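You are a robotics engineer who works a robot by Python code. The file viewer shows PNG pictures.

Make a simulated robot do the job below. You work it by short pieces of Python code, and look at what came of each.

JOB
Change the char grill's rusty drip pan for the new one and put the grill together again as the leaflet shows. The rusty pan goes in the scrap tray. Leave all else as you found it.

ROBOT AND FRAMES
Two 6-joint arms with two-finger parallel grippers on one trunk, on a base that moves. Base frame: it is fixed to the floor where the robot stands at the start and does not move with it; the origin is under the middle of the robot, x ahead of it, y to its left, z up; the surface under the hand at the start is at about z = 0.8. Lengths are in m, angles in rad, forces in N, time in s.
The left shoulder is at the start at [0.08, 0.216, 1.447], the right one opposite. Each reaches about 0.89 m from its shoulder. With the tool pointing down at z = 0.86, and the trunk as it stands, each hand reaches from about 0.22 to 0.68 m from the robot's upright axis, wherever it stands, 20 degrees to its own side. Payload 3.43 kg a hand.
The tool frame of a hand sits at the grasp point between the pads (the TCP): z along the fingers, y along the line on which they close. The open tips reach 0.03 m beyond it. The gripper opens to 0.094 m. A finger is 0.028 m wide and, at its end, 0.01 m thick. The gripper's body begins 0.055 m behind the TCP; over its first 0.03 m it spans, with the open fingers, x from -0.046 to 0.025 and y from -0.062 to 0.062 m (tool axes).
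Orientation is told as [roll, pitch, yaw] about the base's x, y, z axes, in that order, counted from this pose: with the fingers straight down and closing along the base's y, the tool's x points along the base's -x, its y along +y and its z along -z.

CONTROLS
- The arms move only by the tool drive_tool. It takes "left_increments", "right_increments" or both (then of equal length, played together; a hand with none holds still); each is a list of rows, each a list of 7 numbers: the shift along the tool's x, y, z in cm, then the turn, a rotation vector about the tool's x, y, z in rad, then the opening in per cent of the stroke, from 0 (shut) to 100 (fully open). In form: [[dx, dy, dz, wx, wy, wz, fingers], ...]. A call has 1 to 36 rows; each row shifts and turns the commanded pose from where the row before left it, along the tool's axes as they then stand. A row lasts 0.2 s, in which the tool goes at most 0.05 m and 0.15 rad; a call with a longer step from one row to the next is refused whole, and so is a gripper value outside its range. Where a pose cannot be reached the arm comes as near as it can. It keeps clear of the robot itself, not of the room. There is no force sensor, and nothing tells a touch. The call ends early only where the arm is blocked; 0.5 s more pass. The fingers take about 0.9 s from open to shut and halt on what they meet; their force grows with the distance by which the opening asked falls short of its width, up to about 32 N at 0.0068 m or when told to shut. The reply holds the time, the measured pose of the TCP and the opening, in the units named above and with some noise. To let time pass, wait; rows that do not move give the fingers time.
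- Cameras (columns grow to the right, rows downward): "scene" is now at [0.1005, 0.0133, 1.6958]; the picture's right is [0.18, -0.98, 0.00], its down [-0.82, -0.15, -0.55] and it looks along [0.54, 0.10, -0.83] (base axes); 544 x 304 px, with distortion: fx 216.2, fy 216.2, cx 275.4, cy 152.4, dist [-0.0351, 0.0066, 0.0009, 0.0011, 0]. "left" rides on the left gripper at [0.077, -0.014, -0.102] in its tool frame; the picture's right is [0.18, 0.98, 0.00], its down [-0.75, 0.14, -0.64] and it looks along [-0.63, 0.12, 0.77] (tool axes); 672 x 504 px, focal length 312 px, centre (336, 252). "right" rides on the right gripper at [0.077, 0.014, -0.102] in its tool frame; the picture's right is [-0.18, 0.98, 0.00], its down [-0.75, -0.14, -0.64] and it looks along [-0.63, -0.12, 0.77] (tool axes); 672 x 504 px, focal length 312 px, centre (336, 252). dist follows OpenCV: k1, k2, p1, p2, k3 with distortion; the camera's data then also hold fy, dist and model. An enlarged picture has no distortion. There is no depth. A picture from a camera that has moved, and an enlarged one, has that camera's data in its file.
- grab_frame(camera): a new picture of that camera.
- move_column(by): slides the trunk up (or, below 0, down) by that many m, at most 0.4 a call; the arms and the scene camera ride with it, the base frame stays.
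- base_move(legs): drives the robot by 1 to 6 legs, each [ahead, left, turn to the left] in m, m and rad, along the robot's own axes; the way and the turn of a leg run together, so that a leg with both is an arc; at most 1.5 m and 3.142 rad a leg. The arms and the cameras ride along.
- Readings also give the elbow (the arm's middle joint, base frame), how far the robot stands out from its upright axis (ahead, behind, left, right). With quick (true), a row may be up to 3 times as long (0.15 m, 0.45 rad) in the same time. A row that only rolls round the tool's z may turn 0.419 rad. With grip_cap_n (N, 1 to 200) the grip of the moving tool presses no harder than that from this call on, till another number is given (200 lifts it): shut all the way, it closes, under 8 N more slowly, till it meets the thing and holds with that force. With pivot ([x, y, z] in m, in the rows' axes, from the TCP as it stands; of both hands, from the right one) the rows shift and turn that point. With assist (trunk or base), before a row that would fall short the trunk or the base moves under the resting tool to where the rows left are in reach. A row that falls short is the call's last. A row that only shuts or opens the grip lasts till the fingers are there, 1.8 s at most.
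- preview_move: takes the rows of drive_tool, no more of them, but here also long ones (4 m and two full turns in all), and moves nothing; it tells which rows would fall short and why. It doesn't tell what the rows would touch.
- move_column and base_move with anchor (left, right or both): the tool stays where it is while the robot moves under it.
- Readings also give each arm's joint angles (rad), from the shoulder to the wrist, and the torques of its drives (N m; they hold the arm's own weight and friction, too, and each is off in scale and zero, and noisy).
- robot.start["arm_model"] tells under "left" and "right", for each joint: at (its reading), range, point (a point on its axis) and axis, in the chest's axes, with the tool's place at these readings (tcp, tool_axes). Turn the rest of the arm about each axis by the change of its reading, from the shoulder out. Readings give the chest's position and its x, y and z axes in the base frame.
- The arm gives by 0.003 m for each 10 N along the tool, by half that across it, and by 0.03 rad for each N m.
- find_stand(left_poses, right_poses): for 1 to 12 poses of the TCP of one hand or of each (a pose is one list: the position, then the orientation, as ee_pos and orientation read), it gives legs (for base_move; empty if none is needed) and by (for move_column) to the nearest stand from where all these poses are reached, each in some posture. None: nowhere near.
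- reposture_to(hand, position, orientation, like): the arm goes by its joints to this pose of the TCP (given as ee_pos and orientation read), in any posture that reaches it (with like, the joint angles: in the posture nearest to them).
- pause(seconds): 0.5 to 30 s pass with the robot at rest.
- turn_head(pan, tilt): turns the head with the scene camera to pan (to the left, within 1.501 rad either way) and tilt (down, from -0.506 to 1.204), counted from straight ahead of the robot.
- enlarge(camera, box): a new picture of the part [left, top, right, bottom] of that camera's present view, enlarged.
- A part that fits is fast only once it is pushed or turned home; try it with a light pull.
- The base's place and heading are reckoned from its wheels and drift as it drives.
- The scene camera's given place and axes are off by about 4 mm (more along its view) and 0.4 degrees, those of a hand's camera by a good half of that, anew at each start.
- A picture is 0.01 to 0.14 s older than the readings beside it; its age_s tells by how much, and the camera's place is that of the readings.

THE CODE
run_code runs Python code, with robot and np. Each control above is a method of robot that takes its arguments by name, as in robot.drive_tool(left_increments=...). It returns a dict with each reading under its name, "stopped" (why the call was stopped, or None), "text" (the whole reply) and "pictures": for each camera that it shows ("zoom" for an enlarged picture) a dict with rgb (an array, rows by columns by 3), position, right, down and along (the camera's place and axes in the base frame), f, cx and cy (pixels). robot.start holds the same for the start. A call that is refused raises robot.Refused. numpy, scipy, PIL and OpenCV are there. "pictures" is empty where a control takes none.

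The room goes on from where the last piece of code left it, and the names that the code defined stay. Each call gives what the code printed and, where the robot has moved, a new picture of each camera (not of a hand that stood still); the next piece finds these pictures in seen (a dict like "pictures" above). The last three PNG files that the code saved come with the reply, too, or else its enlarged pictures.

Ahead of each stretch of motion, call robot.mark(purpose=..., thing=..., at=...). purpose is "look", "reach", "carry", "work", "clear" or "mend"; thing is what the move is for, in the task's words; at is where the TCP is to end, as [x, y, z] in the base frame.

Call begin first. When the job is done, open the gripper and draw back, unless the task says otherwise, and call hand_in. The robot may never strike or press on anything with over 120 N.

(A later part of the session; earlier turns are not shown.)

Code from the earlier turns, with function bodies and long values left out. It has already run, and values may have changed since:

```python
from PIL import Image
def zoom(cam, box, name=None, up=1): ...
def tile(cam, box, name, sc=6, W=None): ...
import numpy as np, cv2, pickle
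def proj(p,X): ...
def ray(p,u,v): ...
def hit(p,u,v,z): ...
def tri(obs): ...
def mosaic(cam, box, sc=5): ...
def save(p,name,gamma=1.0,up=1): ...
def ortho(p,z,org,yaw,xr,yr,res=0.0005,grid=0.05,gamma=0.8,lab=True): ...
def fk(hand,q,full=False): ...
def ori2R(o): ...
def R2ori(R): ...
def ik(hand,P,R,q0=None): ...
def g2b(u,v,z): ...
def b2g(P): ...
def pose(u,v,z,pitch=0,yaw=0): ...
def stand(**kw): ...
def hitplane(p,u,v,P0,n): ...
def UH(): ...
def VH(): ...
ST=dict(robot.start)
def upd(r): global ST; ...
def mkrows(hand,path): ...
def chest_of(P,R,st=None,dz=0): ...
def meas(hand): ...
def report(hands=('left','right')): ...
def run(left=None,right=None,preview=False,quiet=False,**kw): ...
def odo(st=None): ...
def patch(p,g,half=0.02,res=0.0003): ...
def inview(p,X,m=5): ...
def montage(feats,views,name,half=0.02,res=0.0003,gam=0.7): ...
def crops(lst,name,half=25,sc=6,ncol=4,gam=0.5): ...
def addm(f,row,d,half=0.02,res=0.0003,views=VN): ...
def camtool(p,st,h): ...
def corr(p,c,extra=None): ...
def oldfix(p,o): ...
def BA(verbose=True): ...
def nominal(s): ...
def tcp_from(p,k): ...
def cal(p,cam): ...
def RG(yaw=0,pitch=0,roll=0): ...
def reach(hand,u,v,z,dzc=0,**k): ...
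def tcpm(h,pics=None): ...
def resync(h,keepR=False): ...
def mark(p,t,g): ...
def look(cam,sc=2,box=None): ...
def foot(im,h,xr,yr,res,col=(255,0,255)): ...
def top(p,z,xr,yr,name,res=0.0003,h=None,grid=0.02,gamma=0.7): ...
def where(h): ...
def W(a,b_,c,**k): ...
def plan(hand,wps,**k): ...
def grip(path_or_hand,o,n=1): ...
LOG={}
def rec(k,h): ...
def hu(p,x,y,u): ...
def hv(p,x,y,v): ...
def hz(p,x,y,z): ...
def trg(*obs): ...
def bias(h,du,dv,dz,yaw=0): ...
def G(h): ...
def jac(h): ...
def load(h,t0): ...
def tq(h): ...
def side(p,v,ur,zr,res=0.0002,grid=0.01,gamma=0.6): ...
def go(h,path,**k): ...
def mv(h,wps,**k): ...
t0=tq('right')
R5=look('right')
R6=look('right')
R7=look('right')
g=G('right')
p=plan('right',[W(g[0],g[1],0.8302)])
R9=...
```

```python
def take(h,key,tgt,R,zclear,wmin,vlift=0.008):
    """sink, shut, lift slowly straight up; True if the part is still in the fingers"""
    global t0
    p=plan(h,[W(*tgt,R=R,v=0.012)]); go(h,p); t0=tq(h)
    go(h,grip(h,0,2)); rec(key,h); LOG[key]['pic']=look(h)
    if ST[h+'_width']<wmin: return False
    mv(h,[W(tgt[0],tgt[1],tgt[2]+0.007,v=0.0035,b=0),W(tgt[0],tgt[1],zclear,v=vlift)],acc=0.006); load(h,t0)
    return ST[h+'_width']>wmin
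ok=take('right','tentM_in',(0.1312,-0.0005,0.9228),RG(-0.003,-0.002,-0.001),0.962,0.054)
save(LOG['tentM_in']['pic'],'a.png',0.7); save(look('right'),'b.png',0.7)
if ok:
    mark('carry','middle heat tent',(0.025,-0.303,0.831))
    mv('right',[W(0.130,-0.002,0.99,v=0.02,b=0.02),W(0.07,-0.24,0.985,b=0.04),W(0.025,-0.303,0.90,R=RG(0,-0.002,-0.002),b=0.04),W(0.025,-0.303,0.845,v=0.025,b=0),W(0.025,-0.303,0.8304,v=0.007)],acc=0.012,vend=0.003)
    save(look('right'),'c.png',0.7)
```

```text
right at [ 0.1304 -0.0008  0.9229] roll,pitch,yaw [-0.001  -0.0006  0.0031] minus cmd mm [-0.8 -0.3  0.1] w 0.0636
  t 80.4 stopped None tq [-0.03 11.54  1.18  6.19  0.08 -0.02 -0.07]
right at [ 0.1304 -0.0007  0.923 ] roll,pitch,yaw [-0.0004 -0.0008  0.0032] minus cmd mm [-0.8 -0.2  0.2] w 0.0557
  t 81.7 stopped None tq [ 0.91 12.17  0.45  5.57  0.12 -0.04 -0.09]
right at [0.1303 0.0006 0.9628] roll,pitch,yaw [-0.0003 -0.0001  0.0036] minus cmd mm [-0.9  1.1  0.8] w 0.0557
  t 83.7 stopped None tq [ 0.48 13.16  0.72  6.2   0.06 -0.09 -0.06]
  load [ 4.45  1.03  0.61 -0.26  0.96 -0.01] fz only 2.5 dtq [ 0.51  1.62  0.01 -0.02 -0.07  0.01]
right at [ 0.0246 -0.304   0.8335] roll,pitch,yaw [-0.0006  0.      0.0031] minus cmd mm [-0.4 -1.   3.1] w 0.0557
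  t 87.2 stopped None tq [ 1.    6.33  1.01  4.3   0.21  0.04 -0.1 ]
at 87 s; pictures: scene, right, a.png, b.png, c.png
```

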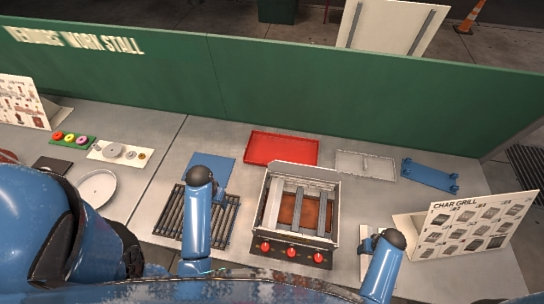

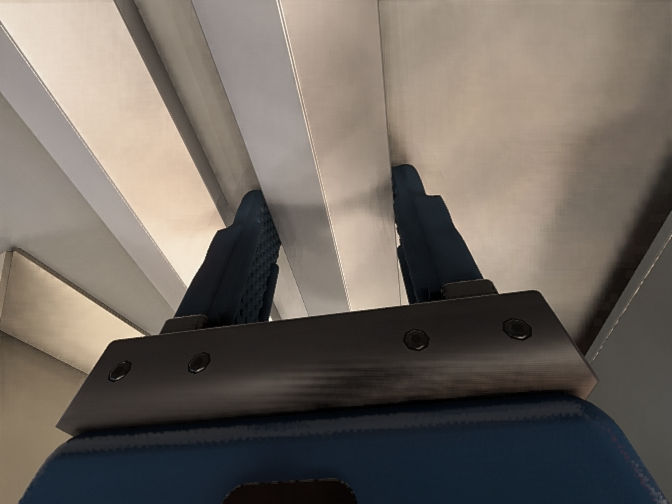

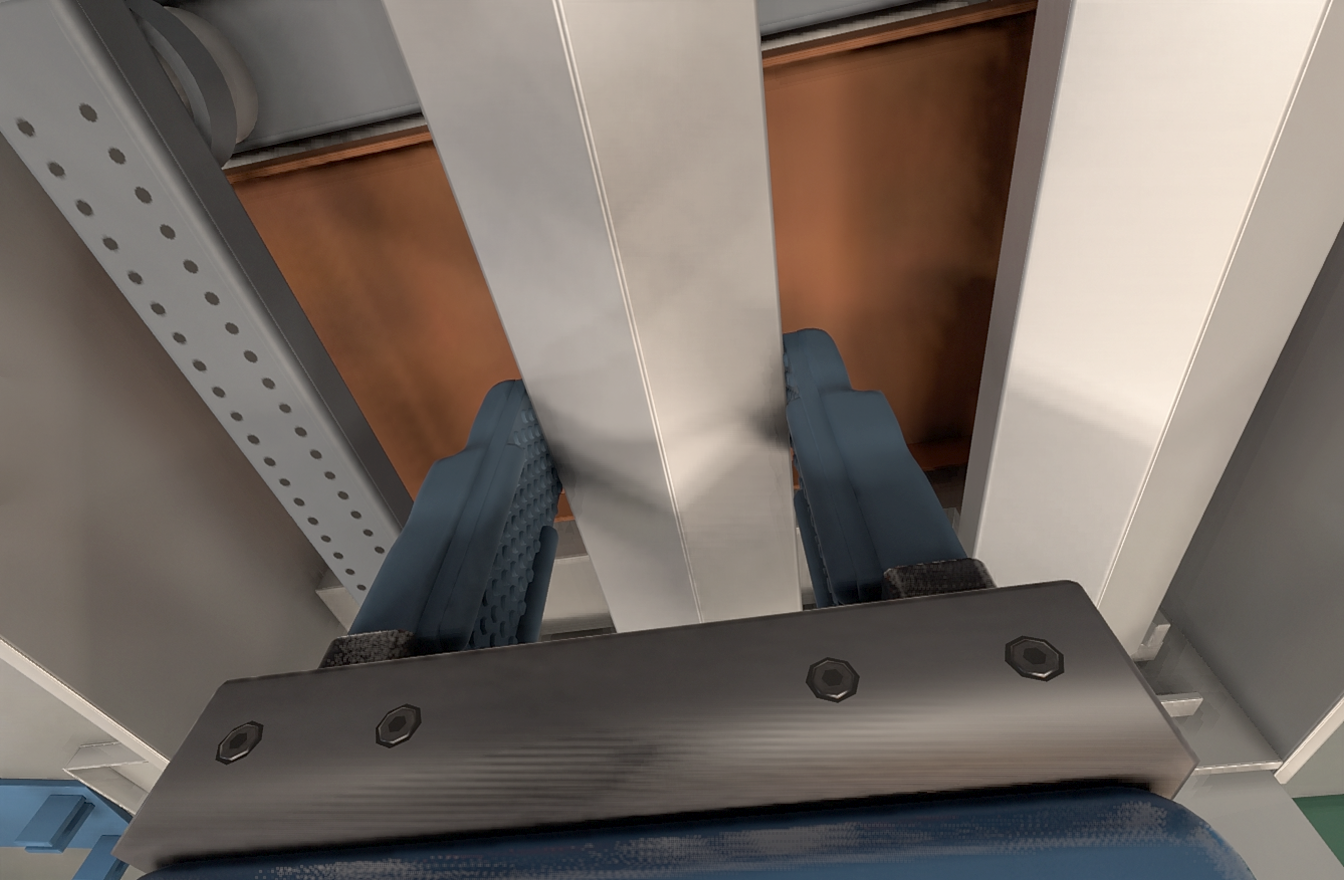

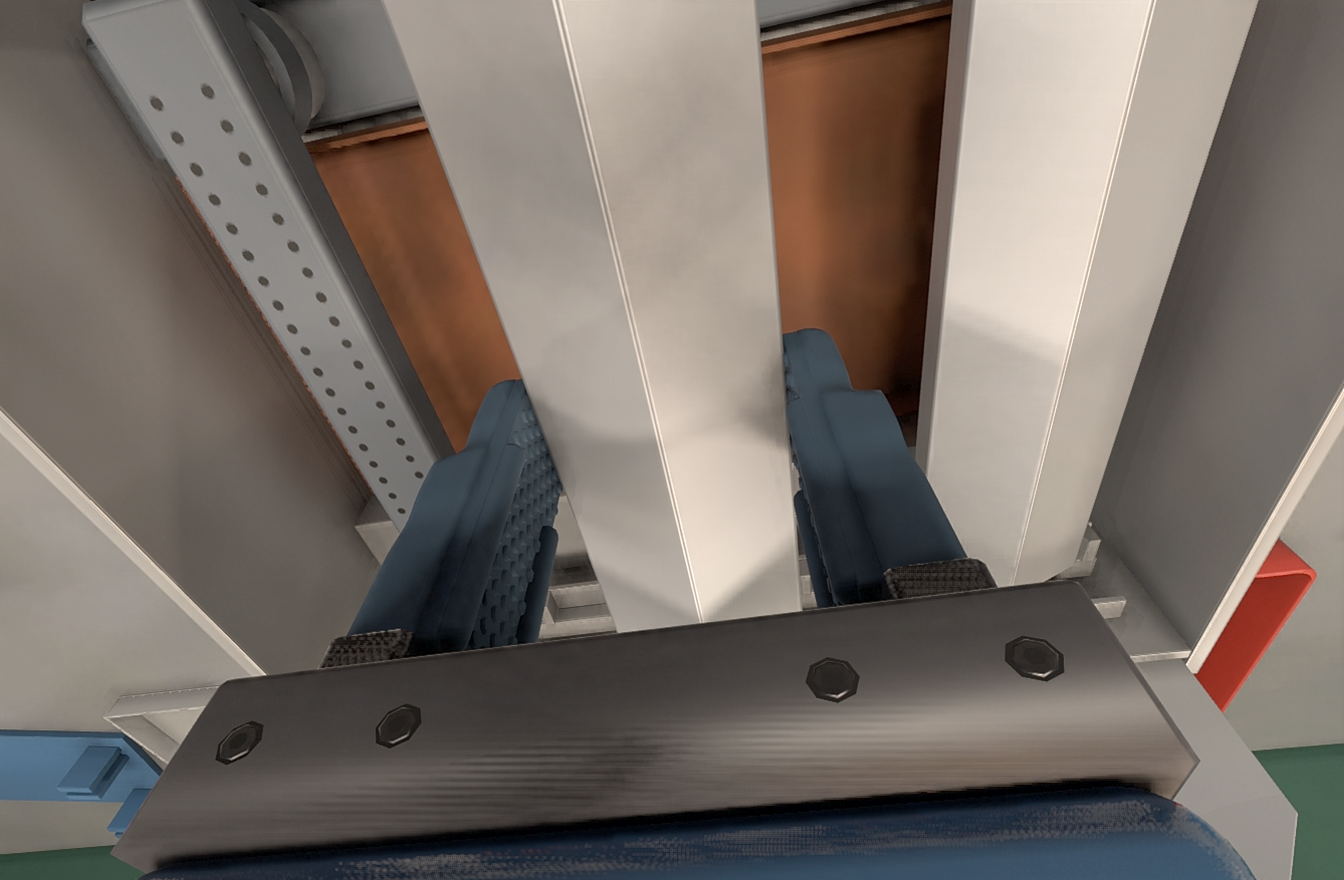

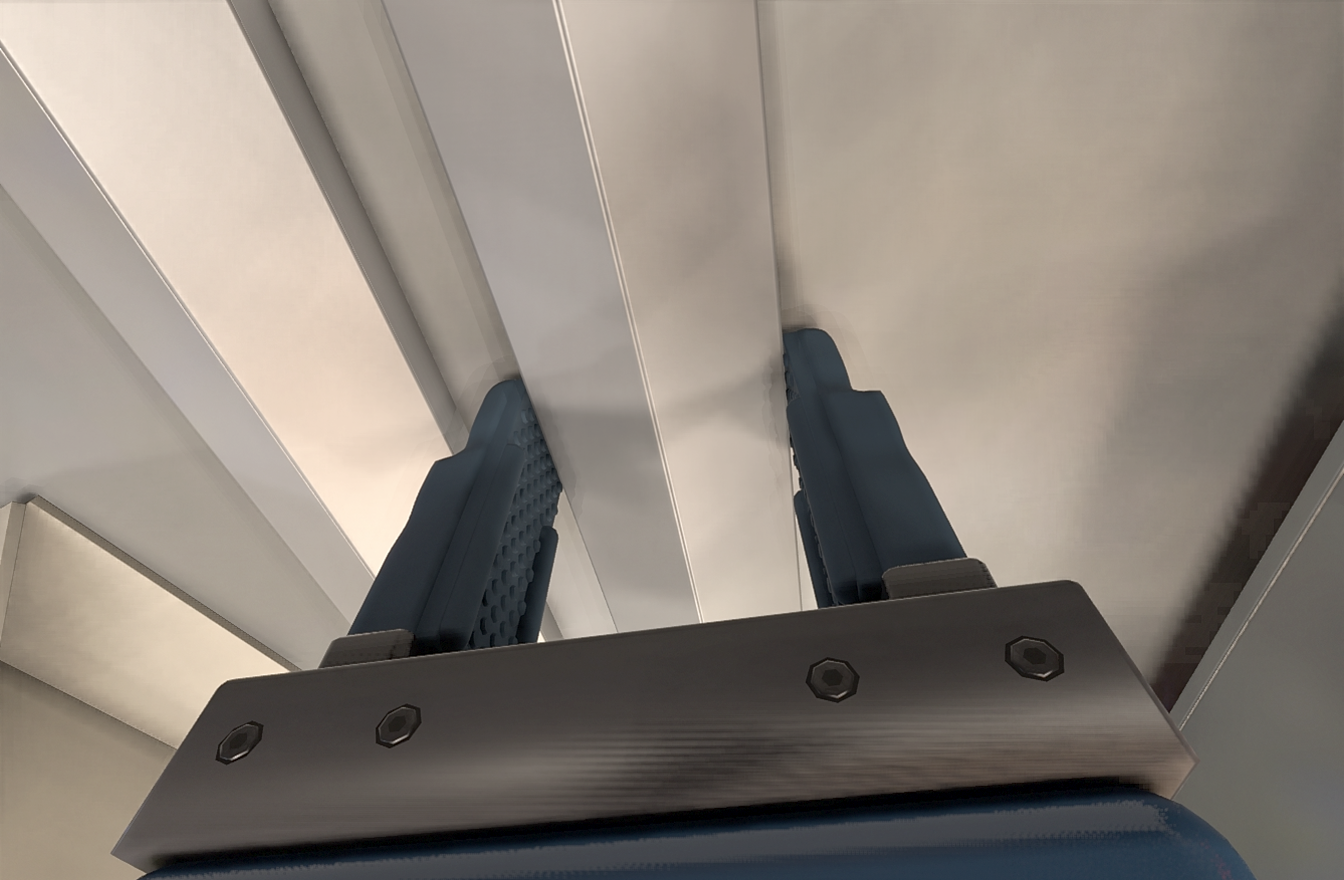

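```python
mark('clear','middle heat tent',(0.025,-0.303,0.87))
g=G('right'); go('right',grip('right',68,2)); rec('tentM_out','right')
if ST['right_width']>0.062:
    mark('reach','left heat tent',(0.130,0.102,0.9225))
    p=plan('right',[W(g[0],g[1],0.875,v=0.03,b=0.015),W(0.05,-0.25,1.0,b=0.05),W(0.131,0.1015,1.0,R=RG(-0.003,-0.002,-0.001),b=0.035),W(0.131,0.1015,0.952,v=0.025)])
    go('right',p,preview=True); go('right',p)
    R10=look('right'); top(R10,0.904,(0.02,0.26),(0.022,0.182),'b.png',res=0.00025,h='right'); save(R10,'c.png',0.7)
```

```text
right at [ 0.0251 -0.303   0.8313] roll,pitch,yaw [-0.0009  0.0003  0.0033] minus cmd mm [0.1 0.  0.9] w 0.0634
  t 88.2 stopped None tq [ 0.54  5.27  1.5   6.04  0.04 -0.01 -0.03]
16 rows: every row is in reach
right at [0.1281 0.1013 0.9515] roll,pitch,yaw [-0.0014  0.      0.0038] minus cmd mm [-2.9 -0.2 -0.5] w 0.0634
  t 92.5 stopped None tq [ 0.03 15.17  0.62  5.9  -0.02 -0.11 -0.14]
at 93 s; pictures: scene, right, b.png, c.png
```

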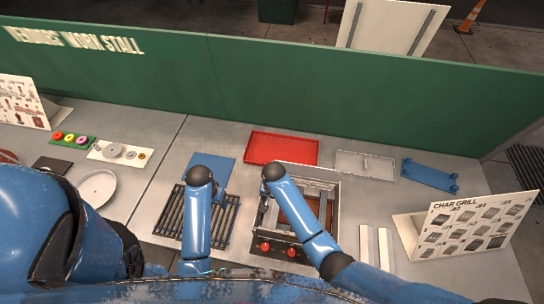

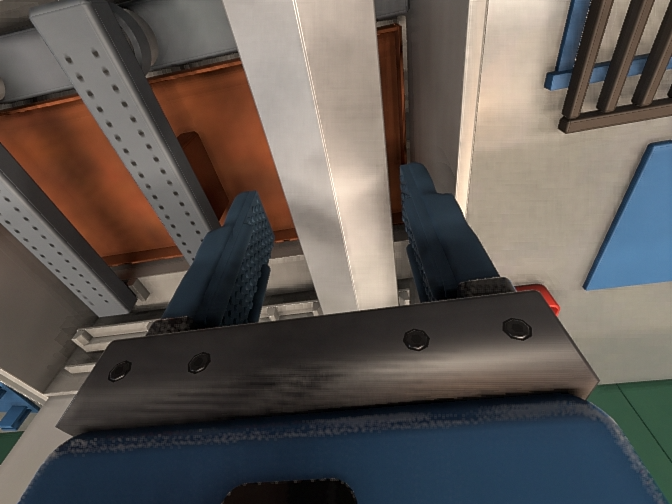

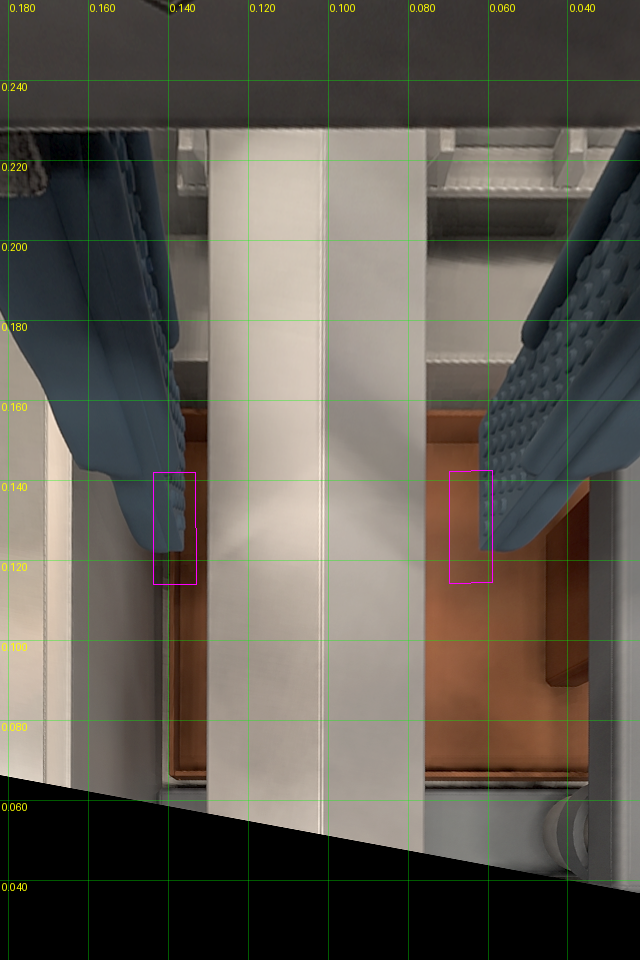

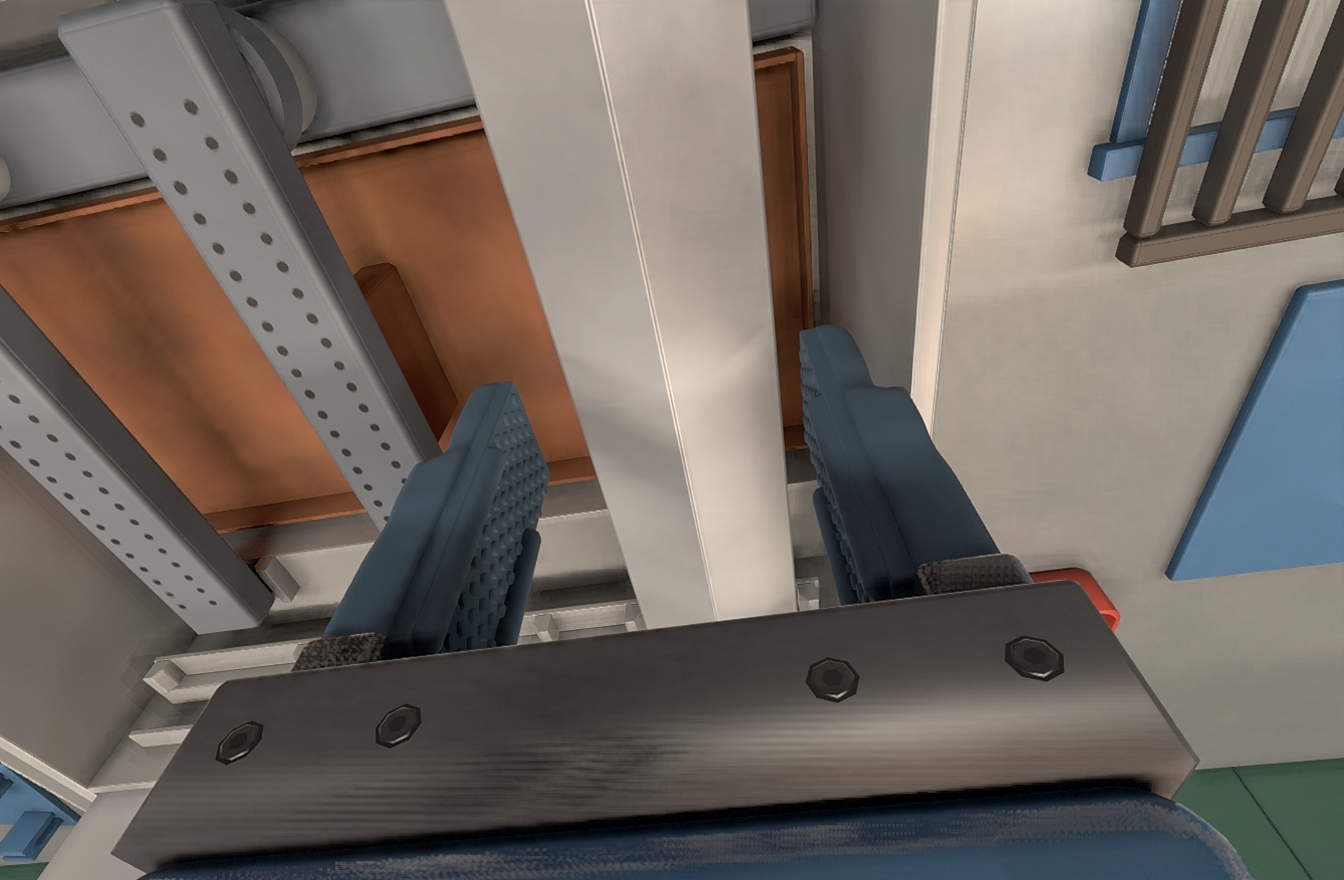

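```python
ok=take('right','tentL_in',(0.1315,0.1025,0.9228),RG(-0.004,-0.002,0.0),0.962,0.054)
R11=look('right'); save(R11,'b.png',0.7)
if ok:
    mark('carry','left heat tent',(0.025,-0.226,0.831))
    mv('right',[W(0.130,0.100,0.99,v=0.02,b=0.02),W(0.025,-0.226,0.99,R=RG(-0.002,-0.002,-0.001),b=0.035),W(0.025,-0.226,0.845,v=0.035,b=0),W(0.025,-0.226,0.8312,v=0.007)],acc=0.012,vend=0.003)
    save(look('right'),'a.png',0.7)
    S11=look('scene'); top(S11,0.88,(-0.02,0.28),(-0.17,0.17),'c.png',res=0.0003)
```

```text
right at [0.1293 0.1026 0.9236] roll,pitch,yaw [-0.0013  0.0002  0.0038] minus cmd mm [-2.2  0.1  0.8] w 0.0634
  t 93.5 stopped None tq [ 0.48 15.23  0.55  5.56  0.1  -0.08 -0.01]
right at [0.1294 0.1025 0.9229] roll,pitch,yaw [ 0.0002  0.0001 -0.0036] minus cmd mm [-2.1  0.   0.1] w 0.0557
  t 95.3 stopped None tq [ 0.84 16.72  1.11  5.82  0.02 -0.03 -0.08]
right at [0.1305 0.1036 0.965 ] roll,pitch,yaw [ 0.0008  0.0003 -0.0038] minus cmd mm [-1.   1.1  3. ] w 0.0557
  t 97.3 stopped None tq [ 0.75 16.9   0.98  6.1   0.09 -0.06 -0.09]
  load [ 2.53  1.16  1.71 -0.24  0.49  0.08] fz only 3.1 dtq [ 0.27  1.67  0.54 -0.01  0.02 -0.08]
right at [ 0.024  -0.2262  0.833 ] roll,pitch,yaw [ 0.0005  0.0006 -0.0036] minus cmd mm [-1.  -0.2  1.8] w 0.0557
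  t 100.9 stopped None tq [ 0.16  4.39  0.71  4.87  0.    0.15 -0.11]
at 101 s; pictures: scene, right, b.png, a.png, c.png
```

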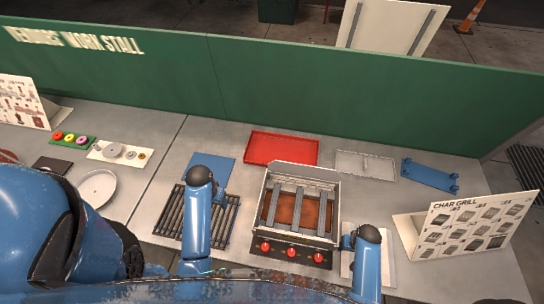

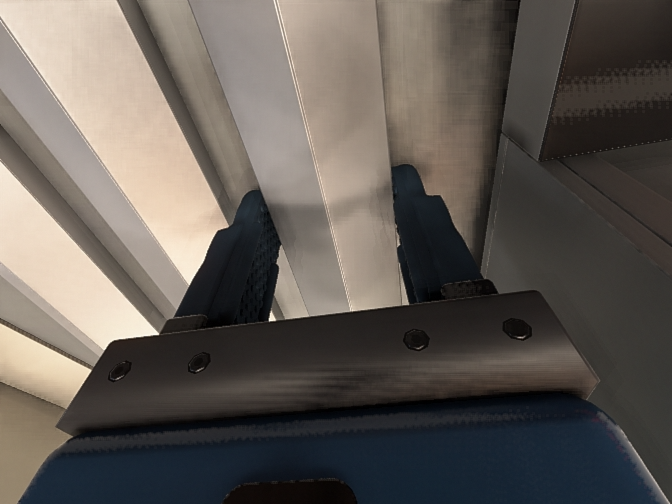

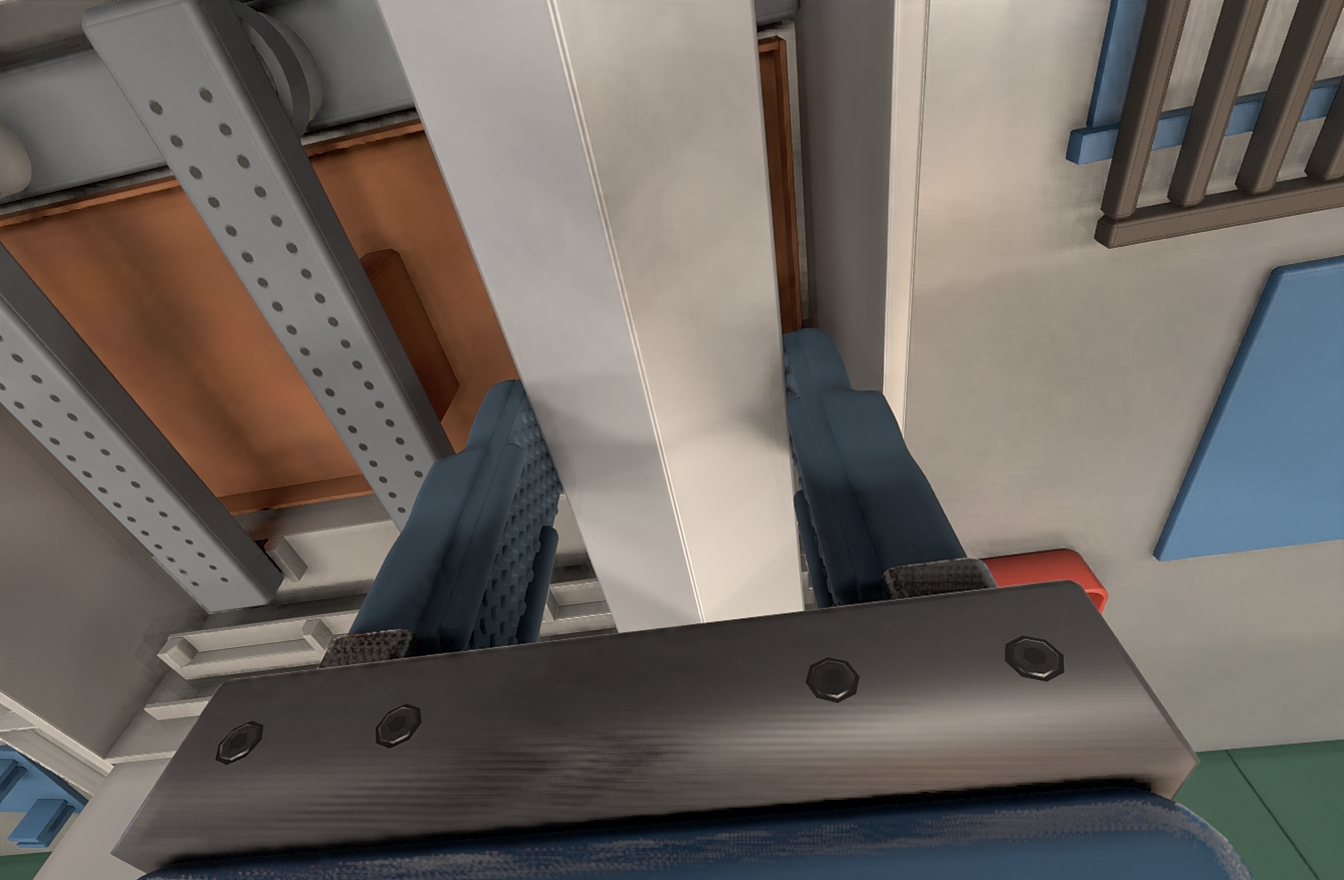

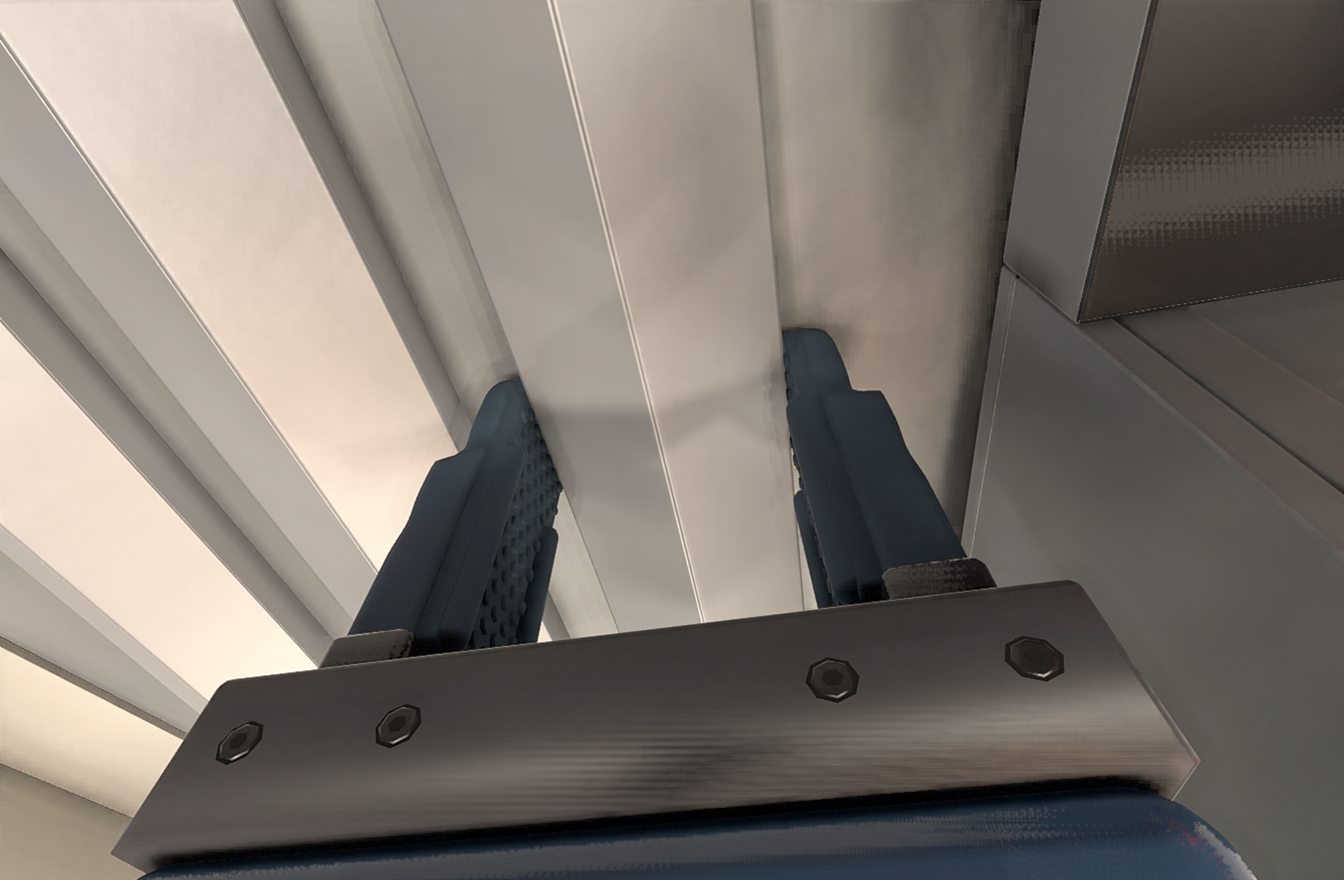

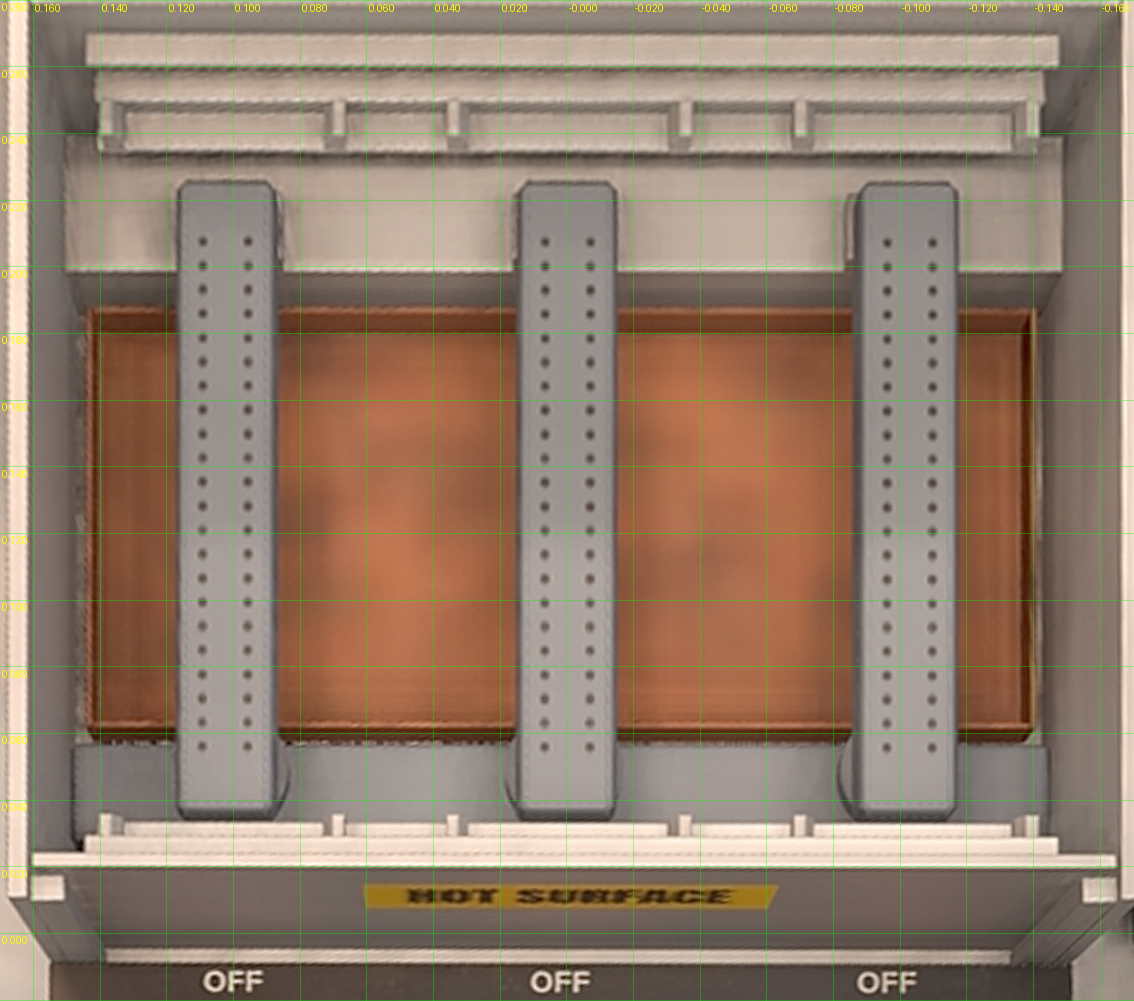

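```python
def gp(u,v,z,p): return tuple(proj(p,g2b(u,v,z)))
sa=gp(0.28-747*0.0003,0.17-545*0.0003,0.88,S11); sb=gp(0.28-747*0.0003,0.17-590*0.0003,0.88,S11)
print(trg((S11,*sa),(R10,190,106),(R11,206,95)),trg((S11,*sb),(R10,137,119),(R11,155,107)))
sa=gp(0.28-747*0.0003,0.17-887*0.0003,0.88,S11)
print(trg((S11,*sa),(R9,181,108),(LOG['tentM_in']['pic'],88,112)))
crops([(R10,(230,90)),(R11,(240,90)),(R9,(220,90)),(LOG['tentM_in']['pic'],(160,90))],'a.png',half=110,sc=3,ncol=2,gam=0.55)
ims=[side(R10,0.015,(0,0.27),(0.81,0.90)),side(R10,-0.087,(0,0.27),(0.81,0.90)),side(R10,0.005,(0,0.27),(0.80,0.87))]
Image.fromarray(np.vstack([np.array(i) for i in ims])).save('b.png')
```

```text
(array([0.0538, 0.0069, 0.8853]), array([0.6, 0.9, 0.3])) (array([ 0.0538, -0.0065,  0.8856]), array([0.6, 0.9, 0.5]))
(array([ 0.0538, -0.0951,  0.8851]), array([0.7, 0.7, 1.1]))
at 101 s; pictures: a.png, b.png
```

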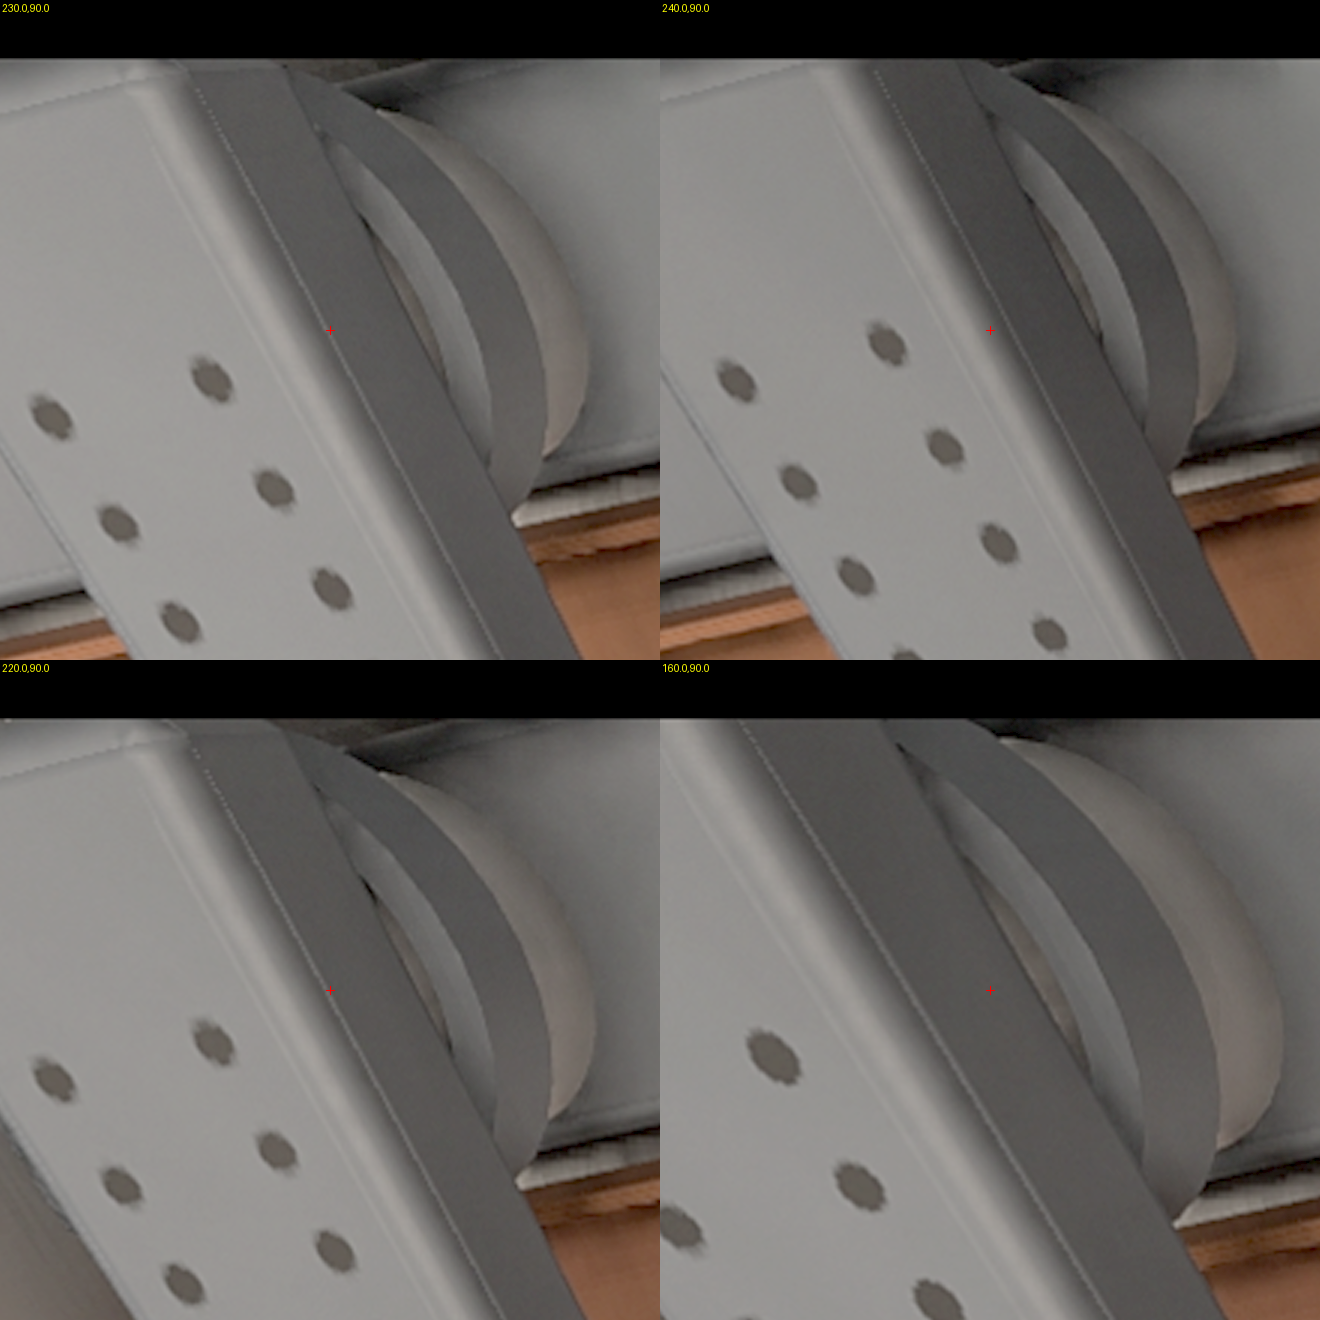

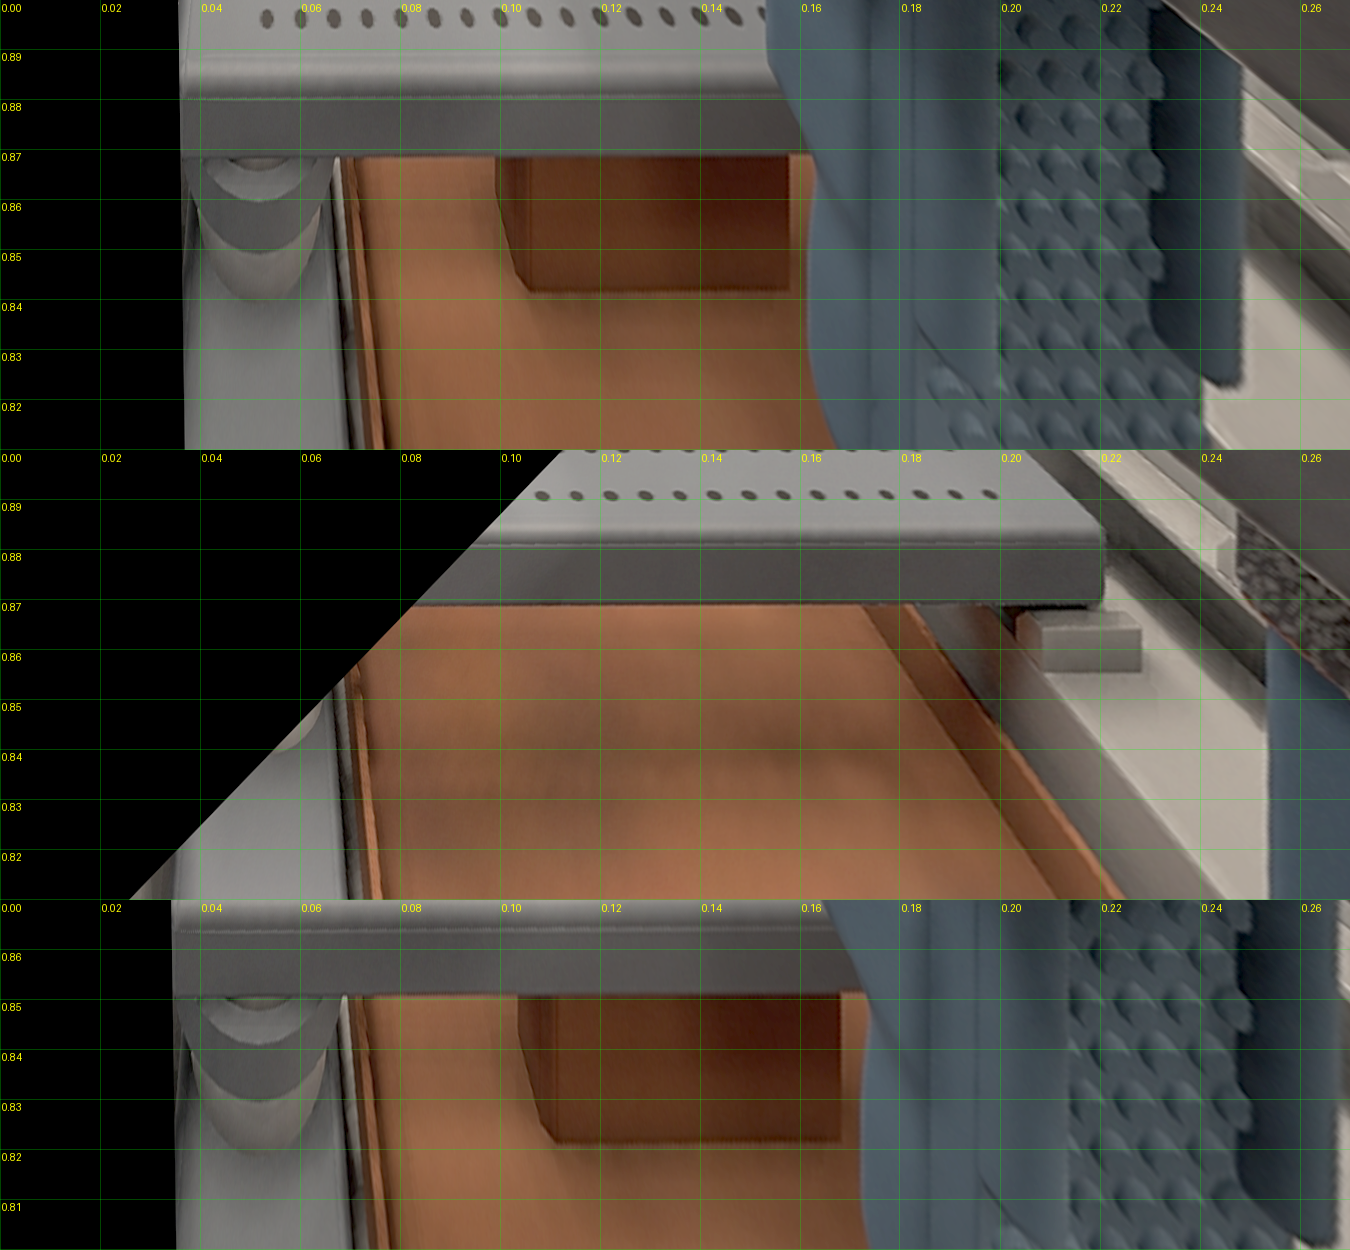

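```python
for v in(-0.22,-0.28,-0.34): print([reach('right',u,v,0.835,pitch=0.07) for u in(0.23,0.24,0.25,0.26)])
print(reach('right',0.118,0.102,0.896),reach('right',0.118,0.102,1.0),reach('right',0.118,-0.102,1.0),reach('right',0.2,-0.25,1.0,pitch=0.03))
mark('clear','left heat tent',(0.025,-0.226,0.87))
g=G('right'); go('right',grip('right',68,2)); rec('tentL_out','right')
if ST['right_width']>0.062:
    mark('reach','right burner',(0.118,-0.102,0.896))
    p=plan('right',[W(g[0],g[1],0.88,v=0.03,b=0),W(g[0]+0.01,g[1],0.995,b=0.03,o=46),W(0.119,-0.102,0.995,R=RG(-0.001,-0.002,-0.001),b=0.035),W(0.119,-0.102,0.928,v=0.028)])
    go('right',p)
    R12=look('right'); top(R12,0.8853,(0.0,0.24),(-0.182,-0.022),'b.png',res=0.00025,h='right'); save(R12,'a.png',0.7)
```

```text
[np.float64(0.0), np.float64(0.0), np.float64(0.0), np.float64(0.0)]
[np.float64(0.0), np.float64(0.0), np.float64(0.0), np.float64(0.0)]
[np.float64(0.0), np.float64(0.0), np.float64(0.0), np.float64(0.0)]
0.0 0.0 0.0 0.0
right at [ 0.024  -0.2266  0.8328] roll,pitch,yaw [-0.0009  0.001   0.0039] minus cmd mm [-1.  -0.6  1.6] w 0.0637
  t 101.9 stopped None tq [ 0.82  4.37  1.48  5.56  0.02 -0.05 -0.09]
right at [ 0.1191 -0.1029  0.9289] roll,pitch,yaw [-0.0008  0.0007  0.0042] minus cmd mm [ 0.1 -0.9  0.9] w 0.0436
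  t 104.8 stopped None tq [ 0.3   8.88  0.57  5.31  0.07  0.   -0.02]
at 105 s; pictures: scene, right, b.png, a.png
```

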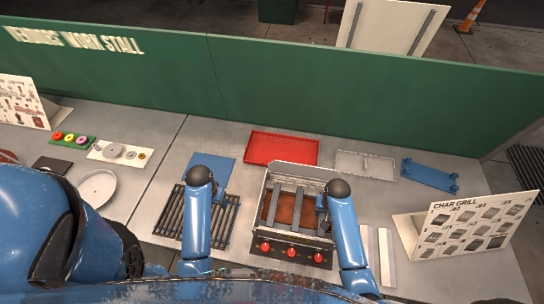

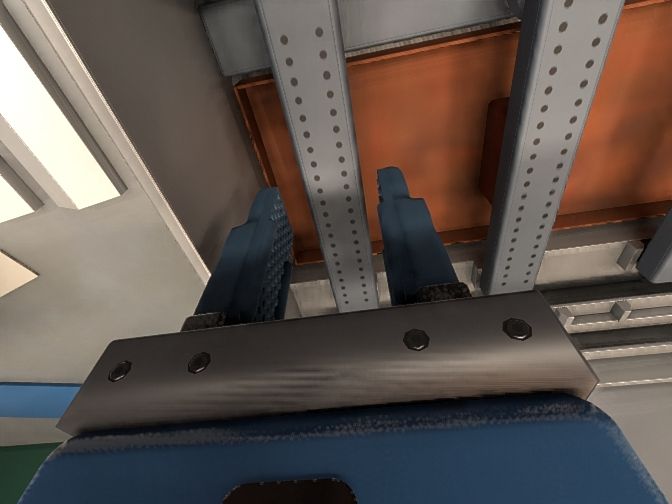

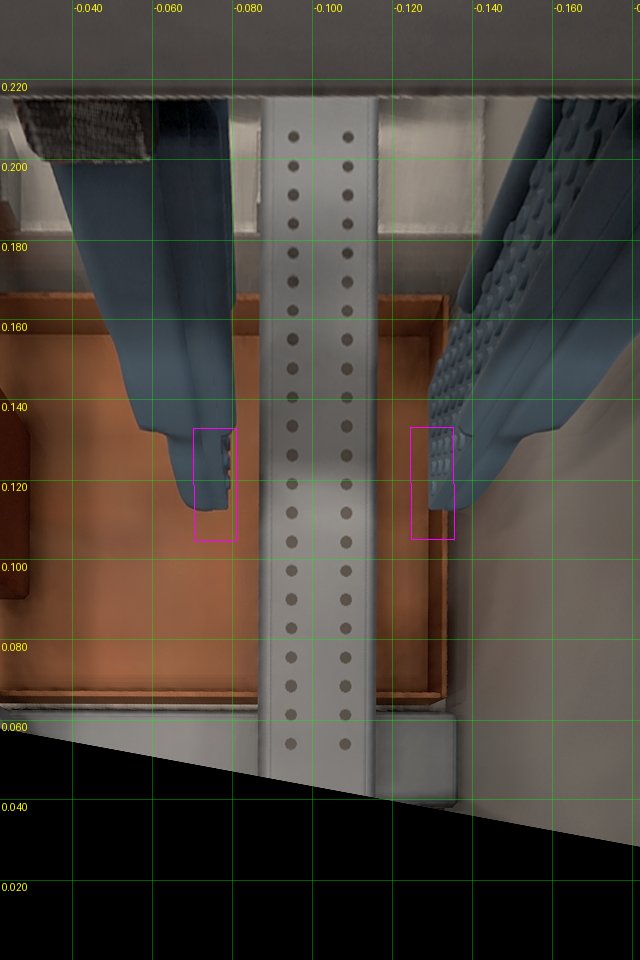

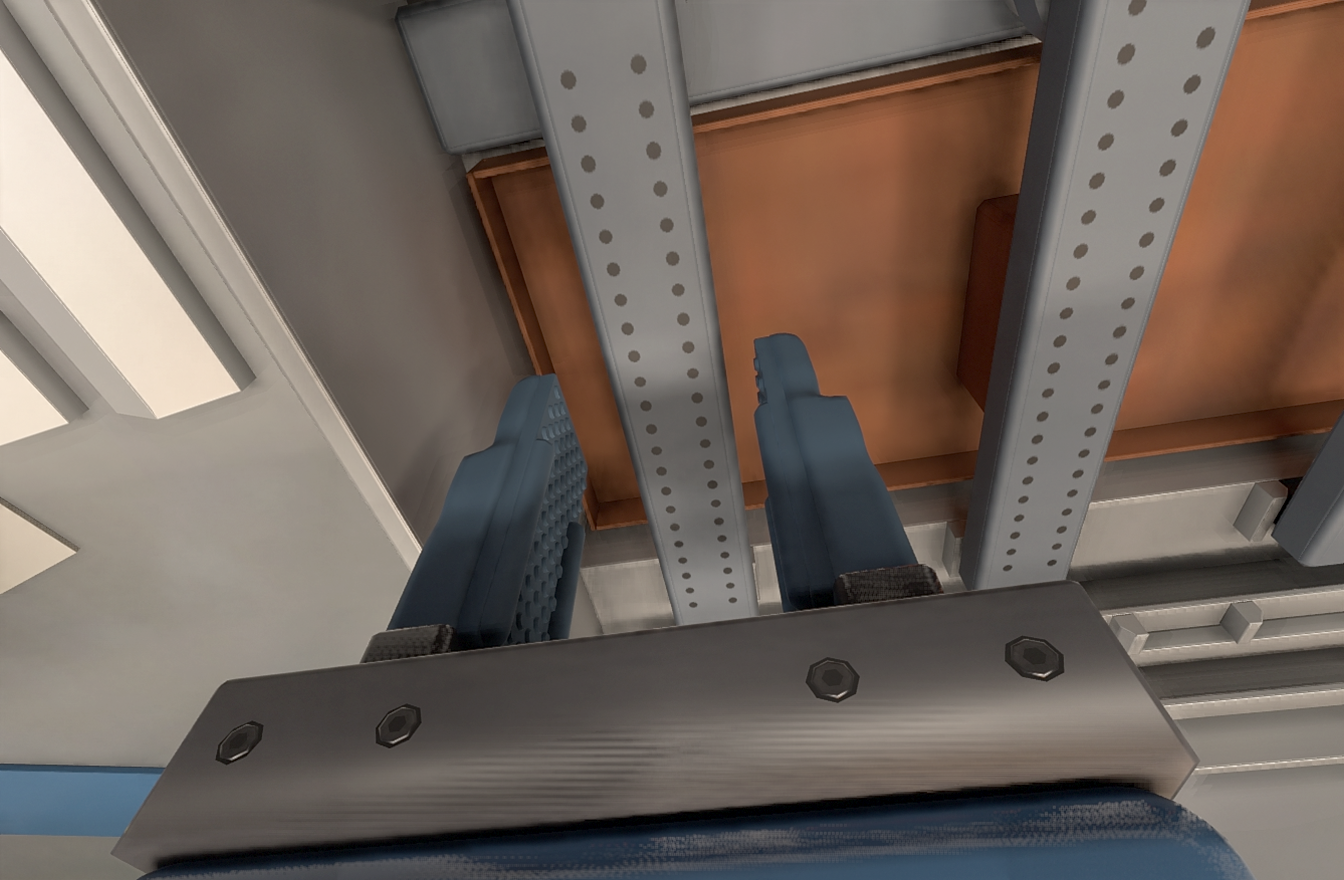

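```python
mv('right',[W(0.119,-0.1012,0.8955,R=RG(-0.005,-0.002,-0.001),v=0.012)]); t0=tq('right')
RB_pre={'R':look('right')}
go('right',grip('right',0,2)); load('right',t0); rec('burnR_in','right'); LOG['burnR_in']['pic']=look('right')
mv('right',[W(0.119,-0.1012,0.9025,v=0.0035)]); load('right',t0)
R13=look('right'); save(LOG['burnR_in']['pic'],'a.png',0.7); save(R13,'b.png',0.7)
```

```text
right at [ 0.1182 -0.1008  0.8972] roll,pitch,yaw [-0.001   0.0006 -0.0049] minus cmd mm [-0.8  0.4  1.7] w 0.0436
  t 105.8 stopped None tq [-0.1   9.25  1.13  5.26  0.15 -0.02  0.03]
right at [ 0.1183 -0.1012  0.8966] roll,pitch,yaw [-0.     -0.0055 -0.0028] minus cmd mm [-0.7 -0.   1.1] w 0.0298
  t 106.7 stopped None tq [ 0.67  9.29  0.92  5.72  0.12 -0.01 -0.15]
  load [-0.43 -3.06  1.55  0.6  -0.1   0.18] fz only 0.7 dtq [ 0.77  0.04  0.46 -0.03  0.01 -0.18]
right at [ 0.1185 -0.1004  0.9025] roll,pitch,yaw [-0.0004 -0.0028 -0.0027] minus cmd mm [-0.5  0.8  0. ] w 0.0298
  t 107.6 stopped None tq [ 0.44 10.61  1.33  7.21  0.05  0.   -0.07]
  load [-1.35 -2.34  6.22  0.39 -0.32  0.1 ] fz only 5.0 dtq [ 0.54  1.36  1.95 -0.1   0.02 -0.1 ]
at 108 s; pictures: scene, right, a.png, b.png
```

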